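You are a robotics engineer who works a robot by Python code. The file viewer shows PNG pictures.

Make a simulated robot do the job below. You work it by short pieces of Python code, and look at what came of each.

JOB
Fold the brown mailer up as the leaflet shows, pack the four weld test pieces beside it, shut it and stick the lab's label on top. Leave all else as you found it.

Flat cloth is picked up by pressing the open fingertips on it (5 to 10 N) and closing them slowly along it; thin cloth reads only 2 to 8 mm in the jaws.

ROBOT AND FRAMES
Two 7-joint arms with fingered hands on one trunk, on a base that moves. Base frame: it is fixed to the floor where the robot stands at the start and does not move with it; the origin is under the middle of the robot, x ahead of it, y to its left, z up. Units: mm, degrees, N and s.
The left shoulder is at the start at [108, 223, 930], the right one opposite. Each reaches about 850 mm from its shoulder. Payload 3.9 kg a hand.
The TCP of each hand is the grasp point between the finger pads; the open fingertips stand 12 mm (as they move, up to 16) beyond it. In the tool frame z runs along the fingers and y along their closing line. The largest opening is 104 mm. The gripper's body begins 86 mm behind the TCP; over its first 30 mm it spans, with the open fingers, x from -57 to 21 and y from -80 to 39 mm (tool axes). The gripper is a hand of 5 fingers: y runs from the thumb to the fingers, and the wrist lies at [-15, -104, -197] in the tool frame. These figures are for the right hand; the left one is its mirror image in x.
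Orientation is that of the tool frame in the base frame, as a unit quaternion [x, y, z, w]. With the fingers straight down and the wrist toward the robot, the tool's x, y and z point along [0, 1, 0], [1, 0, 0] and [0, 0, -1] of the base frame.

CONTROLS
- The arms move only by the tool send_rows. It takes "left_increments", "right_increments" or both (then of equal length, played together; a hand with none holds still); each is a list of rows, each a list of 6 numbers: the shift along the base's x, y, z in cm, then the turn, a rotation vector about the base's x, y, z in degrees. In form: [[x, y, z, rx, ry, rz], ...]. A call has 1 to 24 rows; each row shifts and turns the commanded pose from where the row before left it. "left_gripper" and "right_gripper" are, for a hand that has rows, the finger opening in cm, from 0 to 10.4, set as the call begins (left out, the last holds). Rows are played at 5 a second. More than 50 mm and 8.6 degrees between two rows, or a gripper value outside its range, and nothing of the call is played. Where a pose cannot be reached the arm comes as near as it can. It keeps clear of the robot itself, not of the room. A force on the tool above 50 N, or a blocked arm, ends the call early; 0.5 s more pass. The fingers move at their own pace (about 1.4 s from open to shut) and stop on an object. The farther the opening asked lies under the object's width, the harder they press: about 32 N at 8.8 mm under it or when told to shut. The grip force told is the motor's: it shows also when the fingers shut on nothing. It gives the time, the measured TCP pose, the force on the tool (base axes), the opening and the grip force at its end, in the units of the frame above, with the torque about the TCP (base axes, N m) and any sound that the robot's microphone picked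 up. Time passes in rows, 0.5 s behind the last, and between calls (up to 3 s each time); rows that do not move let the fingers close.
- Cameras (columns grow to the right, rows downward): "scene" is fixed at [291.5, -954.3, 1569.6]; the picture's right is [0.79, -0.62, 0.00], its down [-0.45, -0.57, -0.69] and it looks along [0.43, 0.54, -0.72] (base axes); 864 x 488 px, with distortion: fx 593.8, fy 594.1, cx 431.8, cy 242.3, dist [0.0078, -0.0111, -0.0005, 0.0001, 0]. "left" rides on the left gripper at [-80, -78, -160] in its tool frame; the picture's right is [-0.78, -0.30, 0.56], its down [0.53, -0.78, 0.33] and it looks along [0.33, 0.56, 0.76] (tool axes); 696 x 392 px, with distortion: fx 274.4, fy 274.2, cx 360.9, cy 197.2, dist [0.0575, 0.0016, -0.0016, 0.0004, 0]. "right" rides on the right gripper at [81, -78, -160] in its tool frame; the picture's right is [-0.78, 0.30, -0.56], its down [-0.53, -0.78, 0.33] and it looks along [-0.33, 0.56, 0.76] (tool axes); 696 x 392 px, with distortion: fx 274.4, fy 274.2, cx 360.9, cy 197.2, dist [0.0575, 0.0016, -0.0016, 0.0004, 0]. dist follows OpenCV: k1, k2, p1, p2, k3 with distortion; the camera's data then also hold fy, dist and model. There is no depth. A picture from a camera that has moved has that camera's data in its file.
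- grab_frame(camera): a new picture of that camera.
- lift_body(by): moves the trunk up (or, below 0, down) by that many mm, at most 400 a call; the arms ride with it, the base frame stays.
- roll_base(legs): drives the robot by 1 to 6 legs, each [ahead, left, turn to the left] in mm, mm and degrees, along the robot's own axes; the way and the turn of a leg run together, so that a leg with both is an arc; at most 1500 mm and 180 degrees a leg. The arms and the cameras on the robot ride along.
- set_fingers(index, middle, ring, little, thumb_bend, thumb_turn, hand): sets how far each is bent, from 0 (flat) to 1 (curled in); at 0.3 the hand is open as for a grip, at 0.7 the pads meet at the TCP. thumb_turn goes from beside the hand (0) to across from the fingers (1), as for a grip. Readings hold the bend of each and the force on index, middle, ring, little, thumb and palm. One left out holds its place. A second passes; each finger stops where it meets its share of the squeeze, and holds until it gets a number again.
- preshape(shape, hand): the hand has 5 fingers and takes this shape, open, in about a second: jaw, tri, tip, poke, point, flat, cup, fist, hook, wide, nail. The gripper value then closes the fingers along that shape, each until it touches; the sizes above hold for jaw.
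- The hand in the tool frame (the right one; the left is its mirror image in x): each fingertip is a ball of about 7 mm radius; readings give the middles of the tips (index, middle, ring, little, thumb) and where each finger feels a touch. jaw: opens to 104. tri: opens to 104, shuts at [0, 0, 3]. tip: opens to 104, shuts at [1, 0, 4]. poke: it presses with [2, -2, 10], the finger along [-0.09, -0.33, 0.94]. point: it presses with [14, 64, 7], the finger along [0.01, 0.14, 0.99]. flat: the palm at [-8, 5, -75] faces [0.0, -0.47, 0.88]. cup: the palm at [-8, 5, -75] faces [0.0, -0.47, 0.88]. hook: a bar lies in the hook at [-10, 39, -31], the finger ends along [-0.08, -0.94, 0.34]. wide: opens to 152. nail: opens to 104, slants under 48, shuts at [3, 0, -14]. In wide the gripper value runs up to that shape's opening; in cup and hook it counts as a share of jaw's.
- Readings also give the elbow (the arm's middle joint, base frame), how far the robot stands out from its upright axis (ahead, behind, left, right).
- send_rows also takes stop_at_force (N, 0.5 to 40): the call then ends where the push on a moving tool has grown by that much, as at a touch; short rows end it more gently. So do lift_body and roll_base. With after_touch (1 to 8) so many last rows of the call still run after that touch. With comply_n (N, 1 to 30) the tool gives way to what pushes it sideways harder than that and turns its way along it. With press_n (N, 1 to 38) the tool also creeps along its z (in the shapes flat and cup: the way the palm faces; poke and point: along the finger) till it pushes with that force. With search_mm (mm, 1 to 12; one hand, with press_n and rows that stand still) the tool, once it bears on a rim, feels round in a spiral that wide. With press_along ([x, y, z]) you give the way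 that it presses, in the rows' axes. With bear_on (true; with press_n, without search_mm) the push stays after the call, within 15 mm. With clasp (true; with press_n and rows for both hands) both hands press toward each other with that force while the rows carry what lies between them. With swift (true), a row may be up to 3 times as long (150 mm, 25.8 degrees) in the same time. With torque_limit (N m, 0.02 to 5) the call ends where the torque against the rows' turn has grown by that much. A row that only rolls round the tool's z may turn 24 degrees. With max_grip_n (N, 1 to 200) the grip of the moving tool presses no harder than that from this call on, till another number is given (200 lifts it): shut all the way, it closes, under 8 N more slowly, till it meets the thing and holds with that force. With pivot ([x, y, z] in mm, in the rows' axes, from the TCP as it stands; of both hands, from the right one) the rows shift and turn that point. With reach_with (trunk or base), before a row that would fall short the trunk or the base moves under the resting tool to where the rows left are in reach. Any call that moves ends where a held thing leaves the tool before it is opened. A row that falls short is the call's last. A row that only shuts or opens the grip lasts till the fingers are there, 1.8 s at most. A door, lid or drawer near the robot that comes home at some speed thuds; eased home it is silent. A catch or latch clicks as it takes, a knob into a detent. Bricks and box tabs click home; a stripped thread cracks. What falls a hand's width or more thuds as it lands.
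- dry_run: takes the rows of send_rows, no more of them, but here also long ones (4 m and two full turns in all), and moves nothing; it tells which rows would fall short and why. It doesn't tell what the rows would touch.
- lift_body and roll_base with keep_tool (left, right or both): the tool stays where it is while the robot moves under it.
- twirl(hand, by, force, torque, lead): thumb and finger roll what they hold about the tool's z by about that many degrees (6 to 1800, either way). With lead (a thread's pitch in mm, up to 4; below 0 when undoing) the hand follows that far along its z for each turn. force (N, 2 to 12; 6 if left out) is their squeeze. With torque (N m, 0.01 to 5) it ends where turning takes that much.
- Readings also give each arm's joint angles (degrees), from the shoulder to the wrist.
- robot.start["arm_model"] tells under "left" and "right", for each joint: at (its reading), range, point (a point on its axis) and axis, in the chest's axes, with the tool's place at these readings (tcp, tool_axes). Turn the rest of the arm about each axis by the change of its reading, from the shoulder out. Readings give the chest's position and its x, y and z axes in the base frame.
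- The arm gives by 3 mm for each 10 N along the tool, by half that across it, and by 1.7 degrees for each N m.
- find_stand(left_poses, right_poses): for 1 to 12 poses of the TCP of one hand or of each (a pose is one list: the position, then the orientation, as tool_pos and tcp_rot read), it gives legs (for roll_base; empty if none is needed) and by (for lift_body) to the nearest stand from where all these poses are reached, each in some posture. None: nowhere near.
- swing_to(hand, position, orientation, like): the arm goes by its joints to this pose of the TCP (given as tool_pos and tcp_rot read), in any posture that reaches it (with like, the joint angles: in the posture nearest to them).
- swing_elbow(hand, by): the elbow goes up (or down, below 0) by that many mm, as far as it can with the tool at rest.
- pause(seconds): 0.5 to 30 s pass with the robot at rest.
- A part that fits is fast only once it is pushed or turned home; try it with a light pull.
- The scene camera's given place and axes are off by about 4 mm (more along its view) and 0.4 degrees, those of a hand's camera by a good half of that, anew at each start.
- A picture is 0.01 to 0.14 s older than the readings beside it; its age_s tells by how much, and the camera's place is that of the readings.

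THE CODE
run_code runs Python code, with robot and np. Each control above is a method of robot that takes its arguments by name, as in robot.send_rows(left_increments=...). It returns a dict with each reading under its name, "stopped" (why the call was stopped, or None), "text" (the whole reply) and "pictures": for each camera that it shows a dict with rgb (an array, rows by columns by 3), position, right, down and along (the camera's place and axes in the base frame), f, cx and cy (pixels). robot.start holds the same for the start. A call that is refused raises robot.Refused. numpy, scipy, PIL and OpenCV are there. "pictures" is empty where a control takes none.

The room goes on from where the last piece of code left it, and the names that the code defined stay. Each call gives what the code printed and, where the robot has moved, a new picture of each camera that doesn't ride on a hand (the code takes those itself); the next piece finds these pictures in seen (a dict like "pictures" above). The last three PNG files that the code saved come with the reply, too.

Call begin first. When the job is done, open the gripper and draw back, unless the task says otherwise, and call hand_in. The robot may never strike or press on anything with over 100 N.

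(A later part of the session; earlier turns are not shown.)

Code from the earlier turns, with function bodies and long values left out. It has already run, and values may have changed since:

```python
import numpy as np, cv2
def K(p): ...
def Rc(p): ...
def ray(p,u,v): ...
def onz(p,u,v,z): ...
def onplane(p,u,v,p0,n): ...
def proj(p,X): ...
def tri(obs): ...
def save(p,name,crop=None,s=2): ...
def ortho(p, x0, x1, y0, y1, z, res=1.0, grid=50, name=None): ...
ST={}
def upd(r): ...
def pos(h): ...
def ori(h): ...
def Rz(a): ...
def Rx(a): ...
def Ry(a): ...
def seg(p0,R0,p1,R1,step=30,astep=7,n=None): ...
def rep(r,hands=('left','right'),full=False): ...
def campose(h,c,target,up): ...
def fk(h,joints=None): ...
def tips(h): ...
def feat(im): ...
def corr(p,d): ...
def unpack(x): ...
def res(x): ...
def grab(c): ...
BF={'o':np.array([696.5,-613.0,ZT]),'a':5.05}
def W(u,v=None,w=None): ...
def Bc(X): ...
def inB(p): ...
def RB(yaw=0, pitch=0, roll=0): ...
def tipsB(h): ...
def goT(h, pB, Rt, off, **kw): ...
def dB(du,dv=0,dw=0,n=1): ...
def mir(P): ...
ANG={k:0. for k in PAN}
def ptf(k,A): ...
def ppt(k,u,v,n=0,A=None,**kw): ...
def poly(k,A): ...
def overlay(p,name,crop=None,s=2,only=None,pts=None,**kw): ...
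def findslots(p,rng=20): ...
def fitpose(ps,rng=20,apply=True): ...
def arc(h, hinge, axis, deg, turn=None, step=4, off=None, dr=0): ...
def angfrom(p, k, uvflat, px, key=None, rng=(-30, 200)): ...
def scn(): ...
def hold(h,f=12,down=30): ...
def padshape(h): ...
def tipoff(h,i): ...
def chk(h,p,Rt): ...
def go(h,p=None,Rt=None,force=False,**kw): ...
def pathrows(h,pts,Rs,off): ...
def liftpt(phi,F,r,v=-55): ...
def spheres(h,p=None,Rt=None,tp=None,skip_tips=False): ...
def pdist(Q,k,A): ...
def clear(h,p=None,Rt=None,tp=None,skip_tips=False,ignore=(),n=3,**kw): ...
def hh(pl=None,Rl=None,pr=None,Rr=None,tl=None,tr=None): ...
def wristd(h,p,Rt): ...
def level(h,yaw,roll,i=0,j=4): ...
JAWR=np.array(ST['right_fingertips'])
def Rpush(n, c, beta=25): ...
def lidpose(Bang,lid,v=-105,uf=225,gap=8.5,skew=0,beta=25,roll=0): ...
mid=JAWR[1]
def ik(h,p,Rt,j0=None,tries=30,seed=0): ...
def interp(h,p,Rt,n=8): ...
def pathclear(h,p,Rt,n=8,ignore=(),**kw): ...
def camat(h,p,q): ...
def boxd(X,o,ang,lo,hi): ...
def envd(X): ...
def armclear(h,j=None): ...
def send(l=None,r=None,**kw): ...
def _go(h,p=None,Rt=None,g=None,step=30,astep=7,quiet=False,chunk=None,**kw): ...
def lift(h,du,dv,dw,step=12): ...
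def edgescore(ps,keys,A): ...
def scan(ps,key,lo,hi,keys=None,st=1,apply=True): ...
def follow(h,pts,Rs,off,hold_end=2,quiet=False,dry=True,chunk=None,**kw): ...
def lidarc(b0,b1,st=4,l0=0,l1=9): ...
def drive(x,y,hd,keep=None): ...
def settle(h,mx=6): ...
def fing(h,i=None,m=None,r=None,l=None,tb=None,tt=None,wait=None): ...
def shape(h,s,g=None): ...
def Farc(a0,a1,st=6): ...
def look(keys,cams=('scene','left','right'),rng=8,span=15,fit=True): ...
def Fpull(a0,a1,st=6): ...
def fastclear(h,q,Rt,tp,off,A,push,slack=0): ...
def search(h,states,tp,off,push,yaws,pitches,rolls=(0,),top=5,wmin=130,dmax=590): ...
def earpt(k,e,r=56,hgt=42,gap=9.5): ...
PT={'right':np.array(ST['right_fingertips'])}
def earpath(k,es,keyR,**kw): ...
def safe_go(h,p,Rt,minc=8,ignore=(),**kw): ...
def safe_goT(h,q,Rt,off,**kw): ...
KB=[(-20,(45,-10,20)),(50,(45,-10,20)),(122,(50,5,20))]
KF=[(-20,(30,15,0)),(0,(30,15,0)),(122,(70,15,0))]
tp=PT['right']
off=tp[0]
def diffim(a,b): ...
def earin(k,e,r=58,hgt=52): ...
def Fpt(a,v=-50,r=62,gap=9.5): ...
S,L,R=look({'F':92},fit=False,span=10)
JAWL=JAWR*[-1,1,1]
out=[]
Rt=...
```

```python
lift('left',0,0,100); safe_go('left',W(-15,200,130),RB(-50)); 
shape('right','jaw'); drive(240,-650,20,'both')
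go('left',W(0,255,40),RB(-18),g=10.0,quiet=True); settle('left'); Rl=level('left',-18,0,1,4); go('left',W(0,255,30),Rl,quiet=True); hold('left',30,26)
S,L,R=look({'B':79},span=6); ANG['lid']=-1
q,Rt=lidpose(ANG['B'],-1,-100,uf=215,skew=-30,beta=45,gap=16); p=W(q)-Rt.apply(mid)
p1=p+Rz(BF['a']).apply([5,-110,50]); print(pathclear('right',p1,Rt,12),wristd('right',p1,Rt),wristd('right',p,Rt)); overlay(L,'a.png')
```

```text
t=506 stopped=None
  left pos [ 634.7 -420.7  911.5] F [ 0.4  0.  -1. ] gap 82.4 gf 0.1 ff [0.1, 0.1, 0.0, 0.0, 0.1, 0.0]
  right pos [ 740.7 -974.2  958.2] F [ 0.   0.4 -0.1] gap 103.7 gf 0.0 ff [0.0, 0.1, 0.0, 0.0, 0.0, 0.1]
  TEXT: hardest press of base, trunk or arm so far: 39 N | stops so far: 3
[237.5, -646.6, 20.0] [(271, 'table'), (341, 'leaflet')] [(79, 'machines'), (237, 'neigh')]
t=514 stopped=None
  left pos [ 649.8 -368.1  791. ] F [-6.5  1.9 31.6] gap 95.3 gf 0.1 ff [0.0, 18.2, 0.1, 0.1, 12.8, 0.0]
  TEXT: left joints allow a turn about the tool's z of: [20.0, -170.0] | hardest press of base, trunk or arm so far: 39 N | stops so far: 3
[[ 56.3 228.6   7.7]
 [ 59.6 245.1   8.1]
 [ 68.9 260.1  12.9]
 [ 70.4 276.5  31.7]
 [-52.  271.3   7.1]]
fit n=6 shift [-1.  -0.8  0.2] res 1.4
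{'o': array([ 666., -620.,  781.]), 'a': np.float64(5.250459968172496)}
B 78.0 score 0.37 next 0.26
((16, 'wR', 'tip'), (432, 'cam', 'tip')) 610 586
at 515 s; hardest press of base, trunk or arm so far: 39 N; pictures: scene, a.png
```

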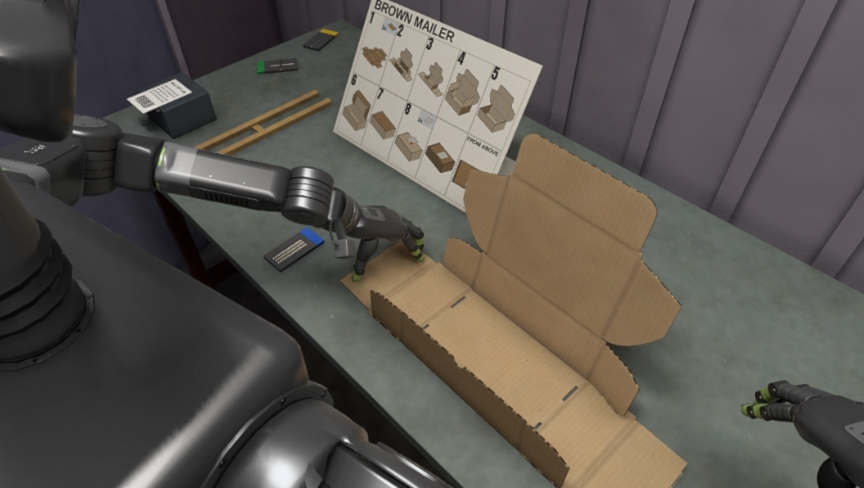

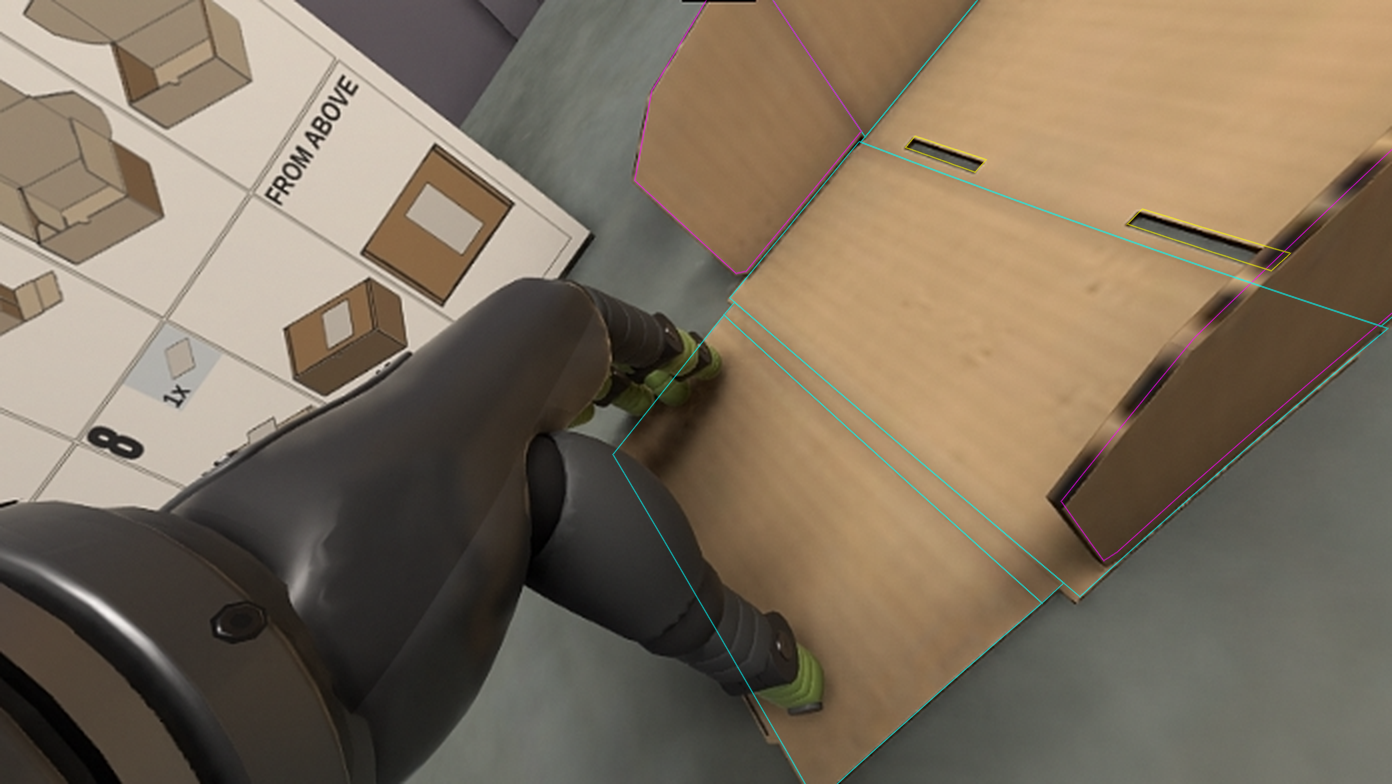

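```python
def lp(b,l,gap=8.5,v=-118): return lidpose(b,l,v,uf=222,skew=-25,beta=38,gap=gap,roll=np.interp(b,[83,119],[0,-22]))
q,Rt=lp(78,-1,14); p=W(q)-Rt.apply(mid); p1=p+Rz(BF['a']).apply([0,-85,30]); print(wristd('right',p1,Rt),wristd('right',p,Rt),clear('right',p,Rt,n=4))
safe_go('right',p1+[-25,0,10],Rt); safe_go('right',p1,Rt); safe_go('right',p,Rt,minc=2,step=15); print(armclear('right'))
def lidarc(b0,b1,st=4):
    bs=np.linspace(b0,b1,max(2,int(abs(b1-b0)/st)+1))[1:]
    PR=[lp(b,np.interp(b,[80,110],[0,7])) for b in bs]
    return follow('right',[x[0] for x in PR],[x[1] for x in PR],mid)
lidarc(76,119); upd(robot.pause(seconds=4)); rep(ST); ANG['lid']=5; S,L,R=look({'B':119,'lid':6},span=8); overlay(S,'a.png',(300,60,780,488),2.5); overlay(L,'b.png')
lidarc(119,90); lift('right',0,-70,20); ANG['lid']=0; S,L,R=look({'B':91,'lid':0},span=8); overlay(S,'c.png',(300,60,780,488),2.5)
```

```text
582 562 [(5, 'lid', 'tip'), (5, 'wR', 'tip'), (44, 'B', 'tip'), (46, 'eBR', 'tip')]
Traceback (most recent call last):
  File "code74", line 4, in <module>
    safe_go('right',p1+[-25,0,10],Rt); safe_go('right',p1,Rt); safe_go('right',p,Rt,minc=2,step=15); print(armclear('right'))
                                                               ~~~~~~~^^^^^^^^^^^^^^^^^^^^^^^^^^^^^
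  File "code65", line 8, in safe_go
    if c[0][0]<minc or c[1][0]<20: raise RuntimeError('path not clear %s'%(c,))
                                   ^^^^^^^^^^^^^^^^^^^^^^^^^^^^^^^^^^^^^^^^^^^^
RuntimeError: path not clear ((-1, 'wR', 'tip'), (348, 'mcp', 'tip'))
at 522 s; hardest press of base, trunk or arm so far: 39 N; pictures: scene
```

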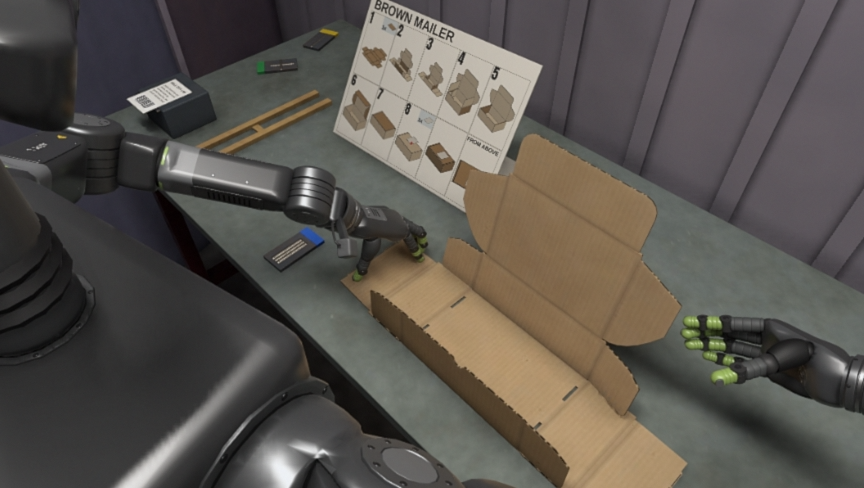

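```python
safe_go('right',p+Rz(BF['a']).apply([8,-85,5]),Rt,minc=2,step=15); safe_go('right',p+Rz(BF['a']).apply([4,0,0]),Rt,minc=2,step=15); print(armclear('right'))
def lidarc(b0,b1,st=4):
    bs=np.linspace(b0,b1,max(2,int(abs(b1-b0)/st)+1))[1:]
    PR=[lp(b,np.interp(b,[80,110],[0,7])) for b in bs]
    return follow('right',[x[0] for x in PR],[x[1] for x in PR],mid)
lidarc(76,119); upd(robot.pause(seconds=4)); rep(ST); ANG['lid']=5; S,L,R=look({'B':119,'lid':6},span=8); overlay(S,'a.png',(300,60,780,488),2.5); overlay(L,'b.png')
lidarc(119,90); lift('right',0,-70,20); ANG['lid']=0; S,L,R=look({'B':91,'lid':0},span=8); overlay(S,'c.png',(300,60,780,488),2.5)
```

```text
[(161, 'machines'), (178, 'neigh')]
t=529 stopped=None
  left pos [ 652.4 -367.3  790.7] F [ 0.5  0.4 29.9] gap 96.8 gf 5.0 ff [6.0, 7.8, 0.0, 0.0, 16.5, 0.0]
  right pos [ 640.1 -773.8  923.8] F [ 0.4  1.  -0.3] gap 103.4 gf 0.0 ff [0.0, 0.0, 1.4, 0.1, 0.0, 0.0]
  TEXT: right joints allow a turn about the tool's z of: [200.0, -100.0] | hardest press of base, trunk or arm so far: 39 N | stops so far: 3
  point at [  10.  -118.6  127.9] [(177, 'table'), (183, 'neigh')]
t=533 stopped=None
  left pos [ 652.4 -367.1  790.6] F [ 0.4 -0.6 30.2] gap 94.9 gf 1.7 ff [2.3, 10.3, 0.0, 0.0, 16.9, 0.0]
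  right pos [ 639.9 -773.8  924. ] F [ 1.6 -0.4  1. ] gap 103.4 gf 0.0 ff [0.1, 0.0, 0.9, 0.0, 0.0, 0.0]
  TEXT: hardest press of base, trunk or arm so far: 39 N | stops so far: 3
too few slots []
B 120.0 score 0.33 next 0.29
lid 6.0 score 0.27 next 0.19
t=535 stopped=None
  left pos [ 652.4 -367.3  790.6] F [ 0.2  0.4 30.3] gap 96.1 gf 4.3 ff [2.3, 11.2, 0.0, 0.0, 16.3, 0.0]
  right pos [ 721.  -764.9  954.2] F [-0.3 -0.6  1.1] gap 103.5 gf 0.1 ff [0.0, 0.0, 0.0, 0.0, 0.0, 0.0]
  TEXT: right joints allow a turn about the tool's z of: [130.0, -80.0] | hardest press of base, trunk or arm so far: 39 N | stops so far: 3
  point at [  85.2 -117.1  145. ] [(165, 'machines'), (167, 'neigh')]
fit n=3 shift [ 0.5  1.  -0.2] res 0.5
{'o': array([ 666.4, -619. ,  781. ]), 'a': np.float64(5.004269751871655)}
B 97.0 score 0.38 next 0.36
lid 0.0 score 0.37 next 0.14
at 537 s; hardest press of base, trunk or arm so far: 39 N; pictures: scene, a.png, b.png, c.png
```

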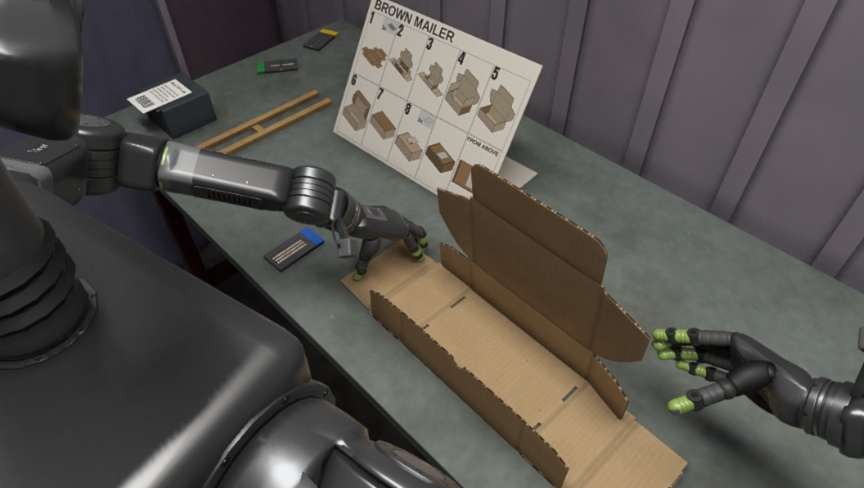

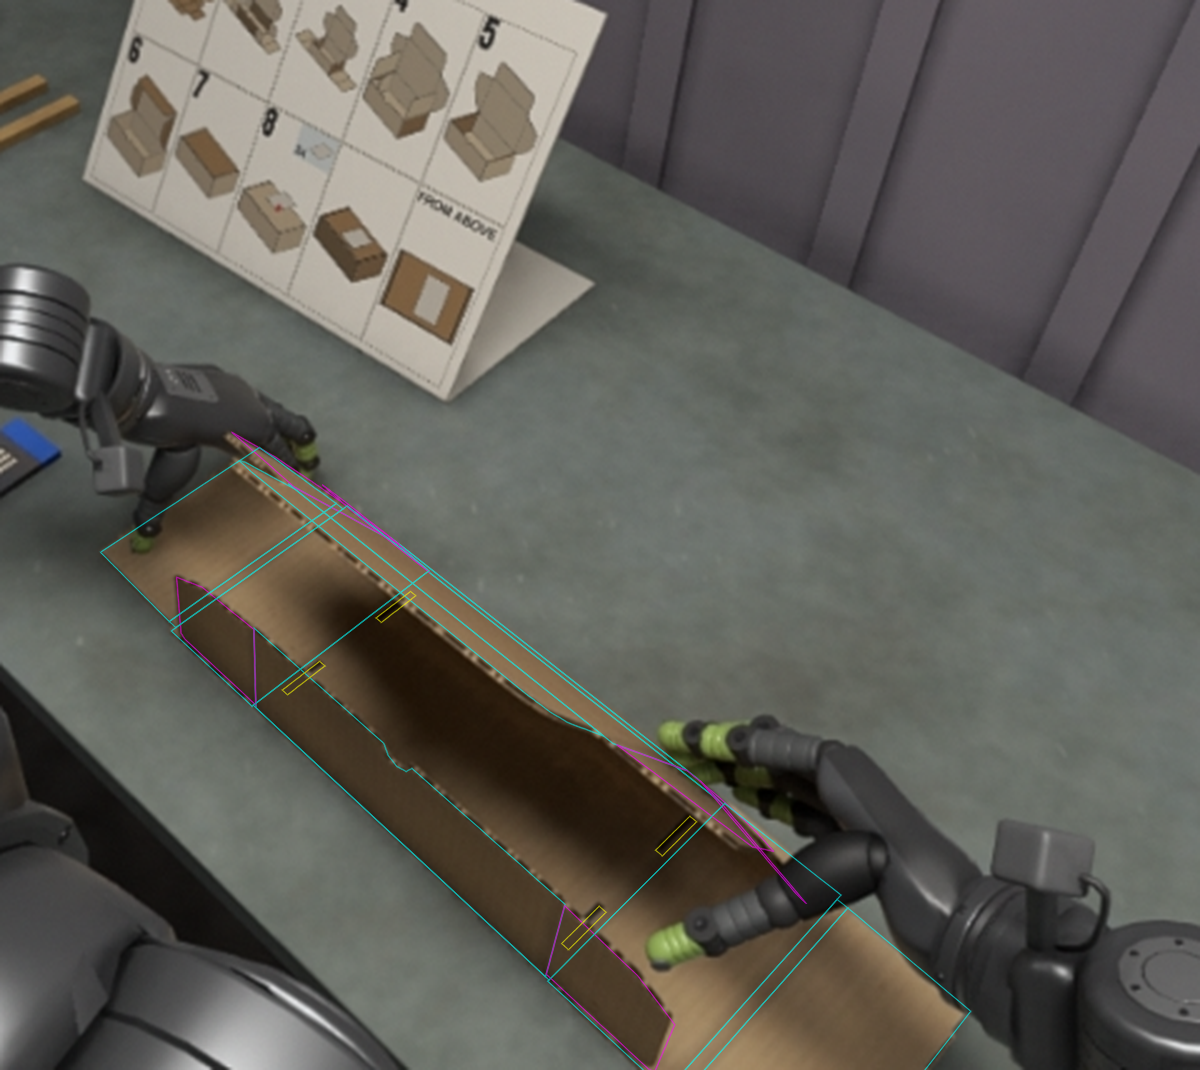

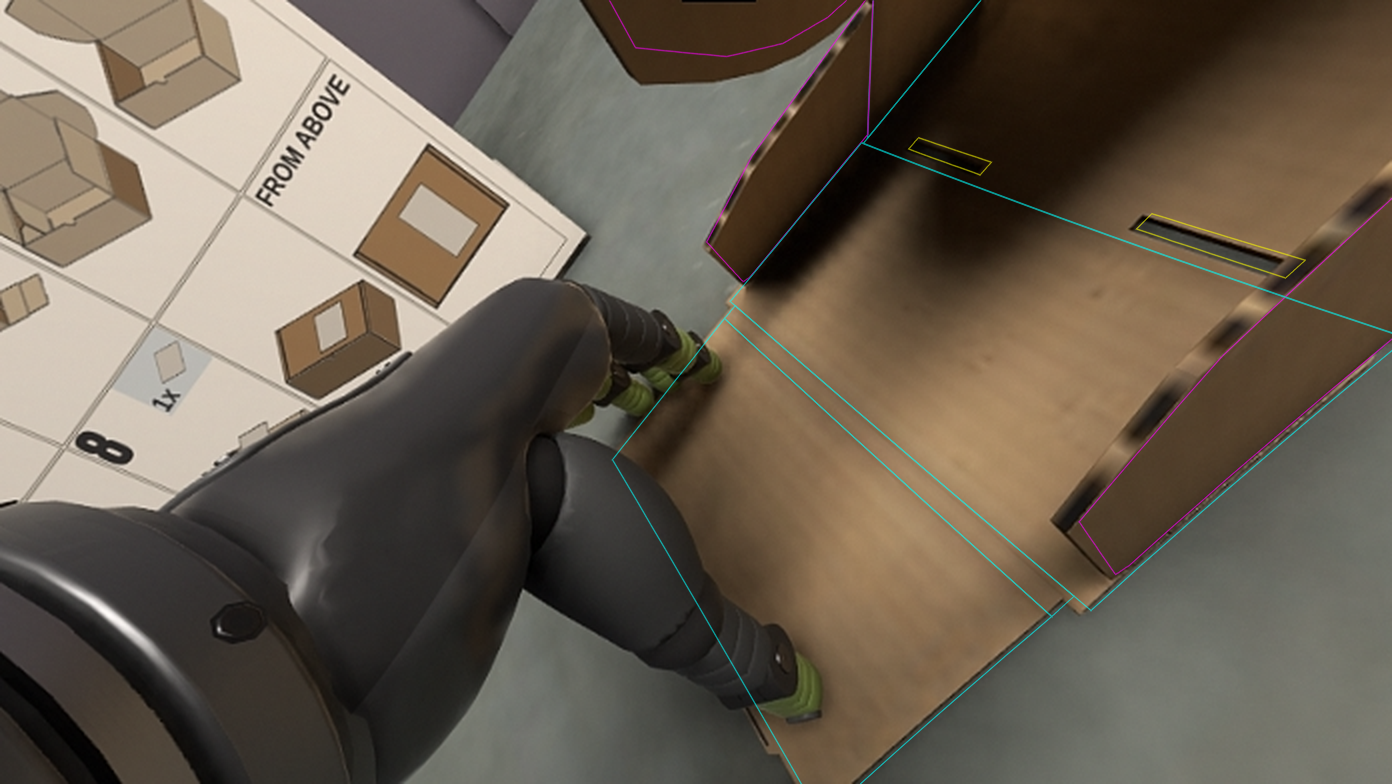

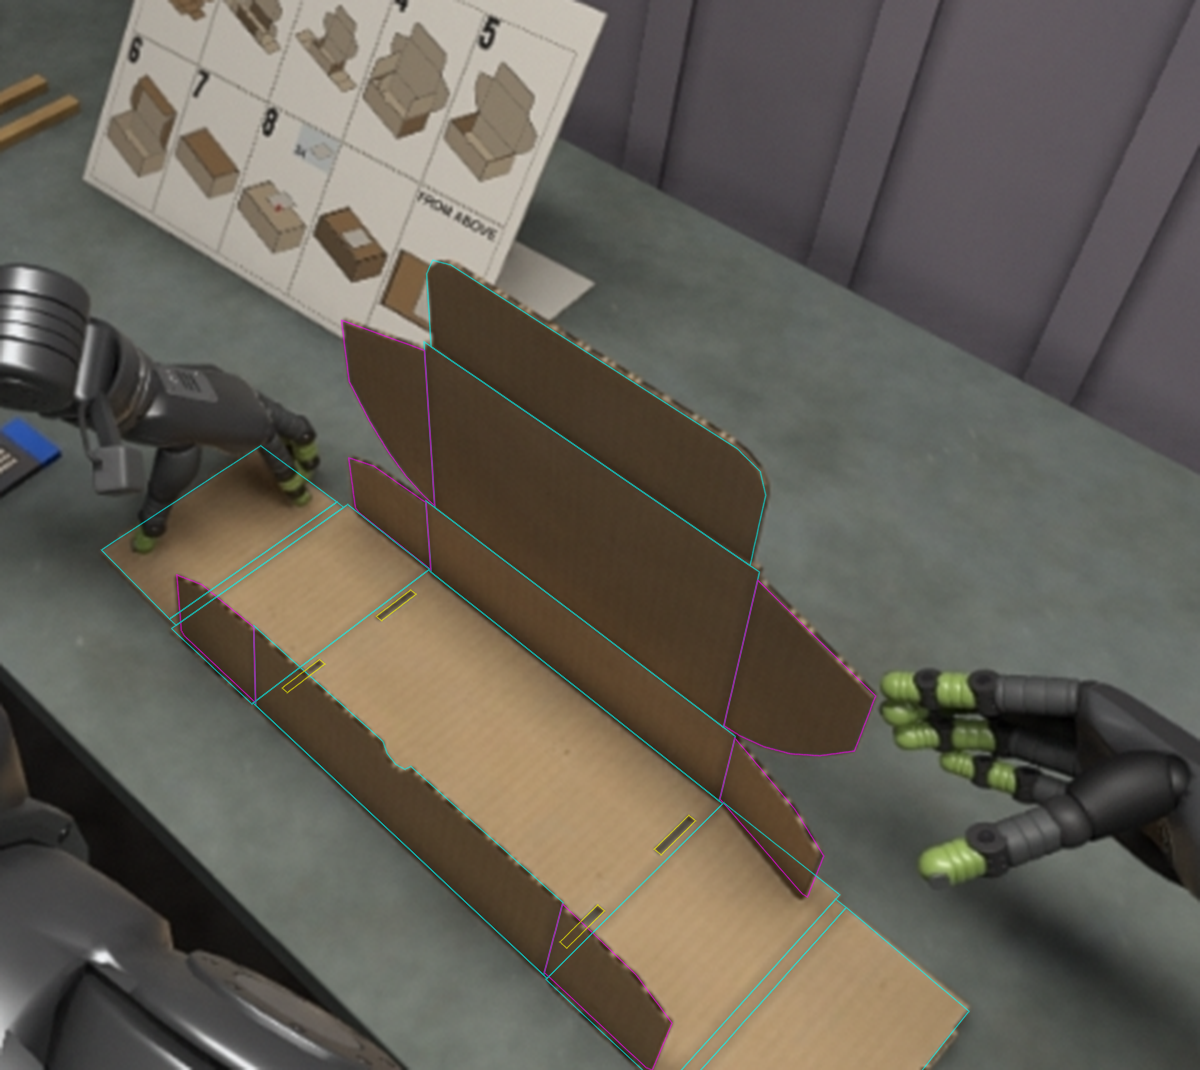

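```python
safe_goT('right',[70,-290,170],RB(50,0,10),mid,minc=5)
shape('right','point'); tp=PT['right']; off=tp[0]
def earpath(k,es,keyR,wall=None,hgt=42,**kw):
    es=np.array(es,float); ke=[x[0] for x in keyR]; sg=1 if k[2]=='R' else -1; out=[];Rs=[];As=[]
    w0=ANG[k[1]]
    for e in es:
        Rs.append(RB(*[sg*np.interp(e,ke,[x[1][0] for x in keyR]),np.interp(e,ke,[x[1][1] for x in keyR]),sg*np.interp(e,ke,[x[1][2] for x in keyR])]))
        ANG[k[1]]=np.interp(e,[10,40],[w0,min(w0,92)]); out.append(earpt(k,e,hgt=hgt,**kw)); As.append(dict(ANG,**{k:max(e,ANG[k])})); ANG[k[1]]=w0
    return out,Rs,As
def earcheck(h,k,keyR,e0,e1):
    pts,Rs,As=earpath(k,np.linspace(e0,e1,9),keyR); c=[fastclear(h,q,Rt,PT[h],PT[h][0],A,[k]) for q,Rt,A in zip(pts,Rs,As)]
    print(k,[(round(x[0][0]),x[0][1],x[0][2],x[1]) for x in c])
earcheck('right','eBR',KB,4,128); earcheck('right','eFR',KF,-8,128)
```

```text
eBR [(11, 'eBR', 'ttip', 473), (10, 'eBR', 'ttip', 461), (12, 'eBR', 'ttip', 449), (15, 'eBR', 'mid', 436), (16, 'eBR', 'mid', 426), (17, 'eBR', 'mid', 420), (17, 'eBR', 'mid', 418), (16, 'eBR', 'pip', 420), (14, 'eBR', 'pip', 425)]
eFR [(25, 'eFR', 'mid', 278), (18, 'eFR', 'mid', 292), (19, 'eFR', 'mid', 311), (19, 'eFR', 'mid', 331), (19, 'eFR', 'mid', 349), (18, 'eFR', 'mid', 365), (17, 'eFR', 'mid', 378), (15, 'eFR', 'pip', 388), (10, 'eFR', 'pip', 390)]
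at 545 s; hardest press of base, trunk or arm so far: 39 N; pictures: scene
```

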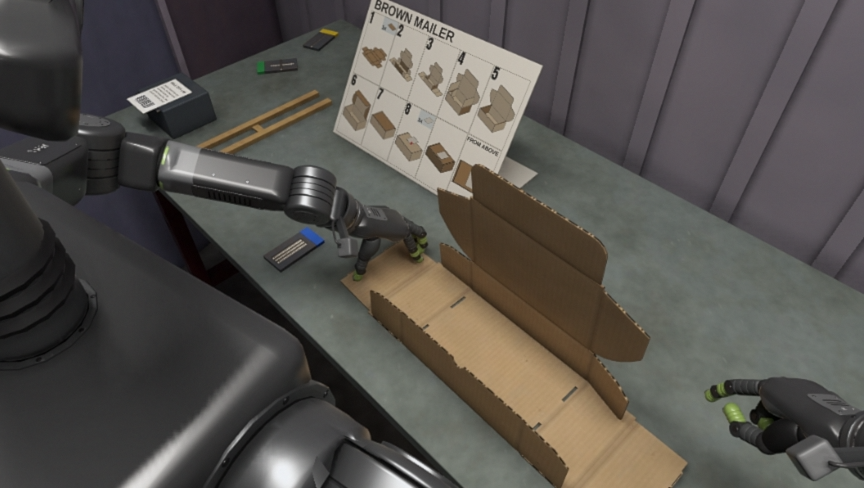

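```python
def foldear(h,k,keyR,e1=127,holdt=5,e0=None):
    off=PT[h][0]; e0=ANG[k] if e0 is None else e0
    pts,Rs,_=earpath(k,np.linspace(e0-4,e1,16),keyR); r=follow(h,pts,Rs,off)
    if r['stopped']: return
    upd(robot.pause(seconds=holdt)); ANG[k[1]]=min(ANG[k[1]],91); ps=look({k:e1-2},cams=('scene',h),fit=False,span=10)
    pts,Rs,_=earpath(k,np.linspace(e1-8,76,7),keyR); follow(h,pts,Rs,off,quiet=True)
    return ps
pts,Rs,_=earpath('eBR',[2],KB)
safe_goT('right',pts[0]+[0,-55,12],Rs[0],off); safe_goT('right',pts[0],Rs[0],off,minc=2,step=12)
ps=foldear('right','eBR',KB); overlay(ps[1],'a.png',eBR=ANG['eBR'])
S,L,R=look({'B':91,'eBR':94},span=12); overlay(R,'b.png'); overlay(S,'c.png',(300,60,780,488),2.5)
```

```text
t=554 stopped=None
  left pos [ 652.3 -367.3  790.9] F [-0.2 -0.1 29.9] gap 102.4 gf 7.6 ff [5.0, 8.5, 0.0, 0.1, 16.6, 0.1]
  right pos [ 677.  -770.3  811.6] F [ 0.9 -0.9  0.8] gap 95.9 gf 0.0 ff [0.9, 0.0, 0.1, 0.0, 0.0, 0.0]
  TEXT: right joints allow a turn about the tool's z of: [170.0, -160.0] | hardest press of base, trunk or arm so far: 39 N | stops so far: 3
  point at [ 27.4 -95.3  41. ] [(148, 'table'), (156, 'neigh')]
eBR 124.0 score 0.47 next 0.37
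fit n=5 shift [-1.   0.1 -0. ] res 1.4
{'o': array([ 665.4, -619. ,  781. ]), 'a': np.float64(4.962190553714205)}
B 89.0 score 0.31 next 0.25
eBR 95.0 score 0.38 next 0.21
at 561 s; hardest press of base, trunk or arm so far: 39 N; pictures: scene, a.png, b.png, c.png
```

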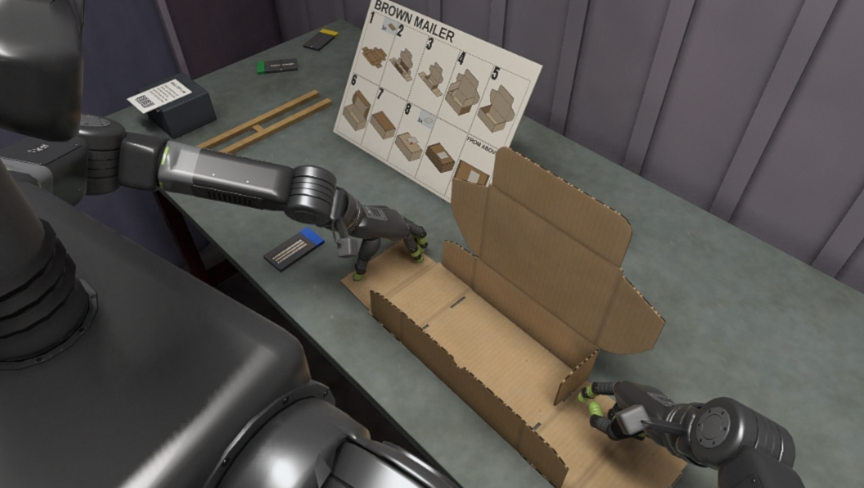

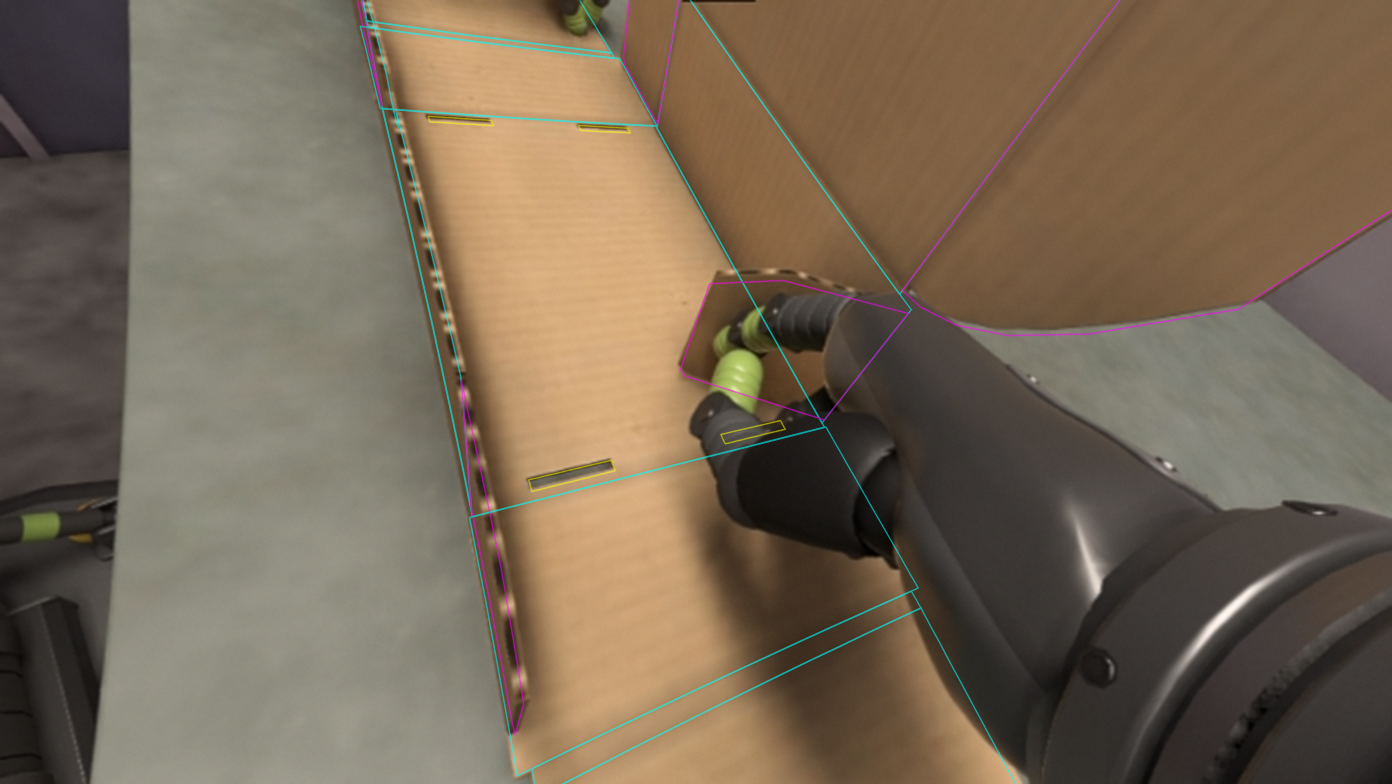

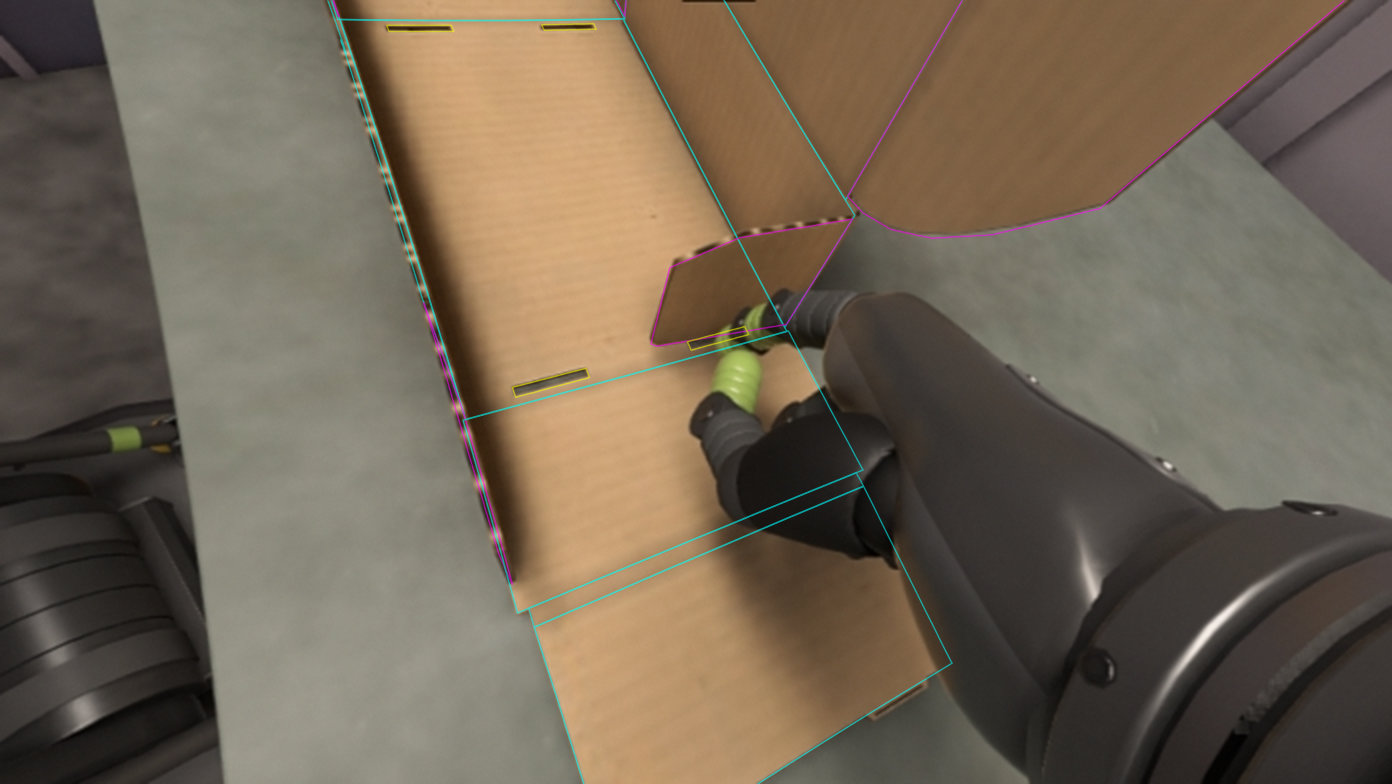

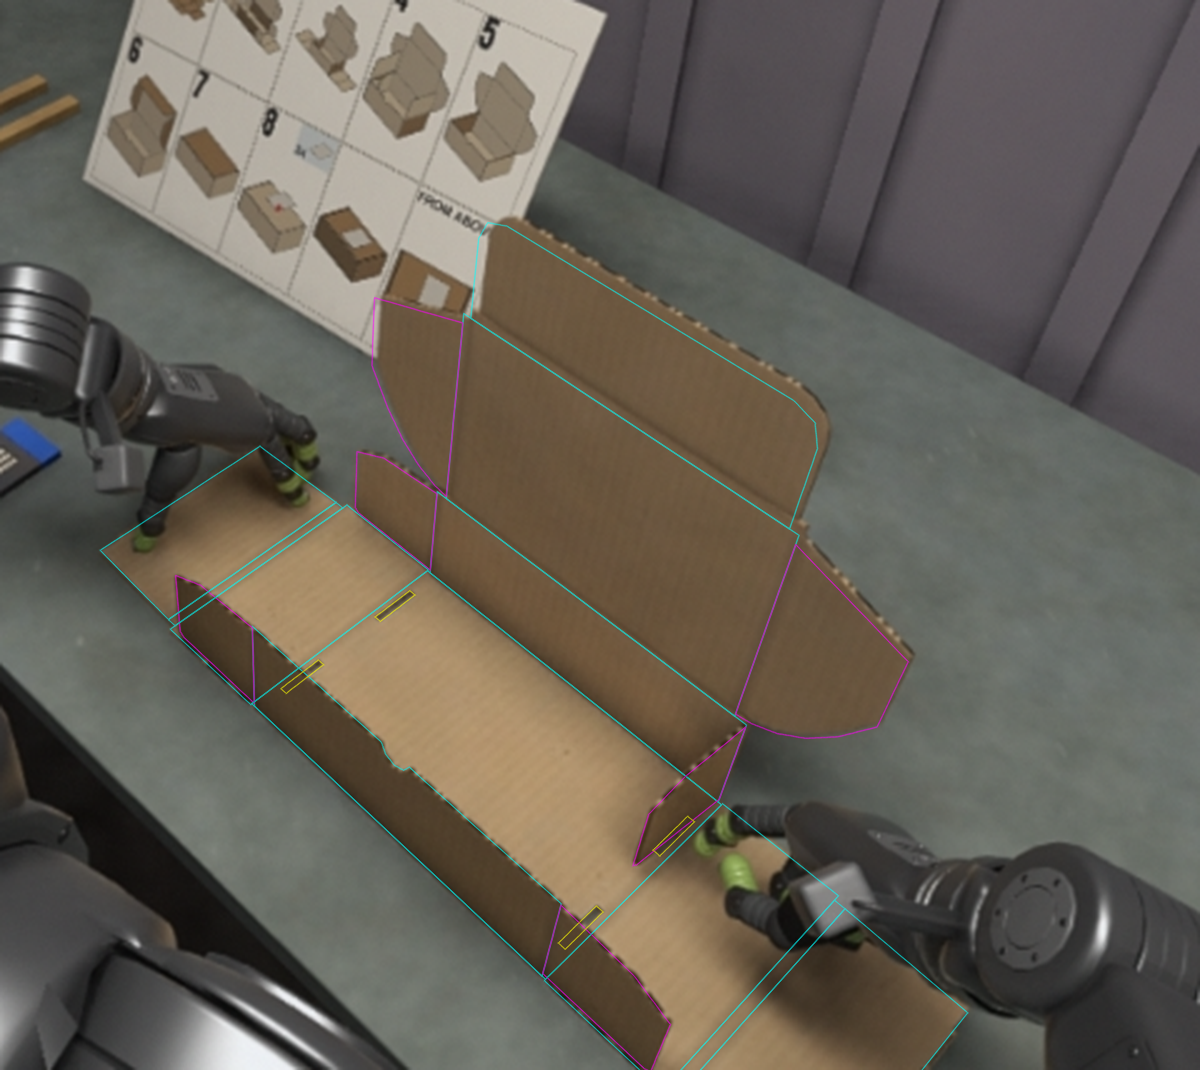

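```python
ANG.update(B=88,lid=-1,eBR=96)
def earpath(k,es,keyR,hgt=None,**kw):
    es=np.array(es,float); ke=[x[0] for x in keyR]; sg=1 if k[2]=='R' else -1; out=[];Rs=[];As=[]
    for e in es:
        Rs.append(RB(*[sg*np.interp(e,ke,[x[1][0] for x in keyR]),np.interp(e,ke,[x[1][1] for x in keyR]),sg*np.interp(e,ke,[x[1][2] for x in keyR])]))
        out.append(earpt(k,e,hgt=np.interp(e,[80,127],[46,28]) if hgt is None else hgt,**kw)); As.append(dict(ANG,**{k:max(e,ANG[k])}))
    return out,Rs,As
def foldear(h,k,keyR,e1=127,holdt=5,e0=None):
    off=PT[h][0]; e0=ANG[k] if e0 is None else e0
    pts,Rs,_=earpath(k,np.linspace(e0-4,e1,16),keyR); r=follow(h,pts,Rs,off)
    if r['stopped']: return
    upd(robot.pause(seconds=holdt)); ps=look({k:e1-2},cams=('scene',h),fit=False,span=10)
    pts,Rs,_=earpath(k,np.linspace(e1-8,76,7),keyR,hgt=28); follow(h,pts,Rs,off,quiet=True)
    return ps
KF=[(-20,(50,12,-10)),(0,(50,12,-10)),(127,(75,25,5))]
earcheck('right','eFR',KF,-8,128)
pts,Rs,_=earpath('eFR',[-14],KF)
lift('right',0,-45,15); lift('right',0,-20,60)
safe_goT('right',[-90,-240,90],Rs[0],off); safe_goT('right',pts[0]+[-5,-40,5],Rs[0],off); safe_goT('right',pts[0],Rs[0],off,minc=2,step=12)
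ps=foldear('right','eFR',KF); overlay(ps[1],'a.png')
S,L,R=look({'F':91,'eFR':94},span=12); overlay(R,'b.png'); overlay(S,'c.png',(300,60,780,488),2.5)
```

```text
eFR [(25, 'eFR', 'mid', 286), (18, 'eFR', 'mid', 305), (19, 'eFR', 'mid', 331), (19, 'eFR', 'mid', 356), (20, 'eFR', 'mid', 379), (20, 'eFR', 'mid', 399), (20, 'eFR', 'mid', 420), (19, 'eFR', 'mid', 439), (11, 'oR', 'tip_ip', 454)]
t=574 stopped=None
  left pos [ 652.1 -367.8  791.5] F [ 0.8  0.8 30.7] gap 96.7 gf 4.9 ff [2.3, 12.3, 0.0, 0.0, 16.3, 0.1]
  right pos [ 651.  -774.7  781. ] F [ 1.2 -0.6 -0.2] gap 96.1 gf 0.1 ff [1.0, 0.0, 0.0, 0.0, 0.0, 0.0]
  TEXT: right joints allow a turn about the tool's z of: [30.0, -240.0] | hardest press of base, trunk or arm so far: 39 N | stops so far: 3
  point at [-26.4 -95.4  27.7] [(79, 'table'), (158, 'neigh')]
eFR 125.5 score 0.33 next 0.29
fit n=4 shift [4.7 0.1 1.3] res 1.4
{'o': array([ 670.1, -618.5,  781. ]), 'a': np.float64(6.302140363674521)}
F 87.0 score 0.40 next 0.25
eFR 99.5 score 0.43 next 0.35
at 582 s; hardest press of base, trunk or arm so far: 39 N; pictures: scene, a.png, b.png, c.png
```

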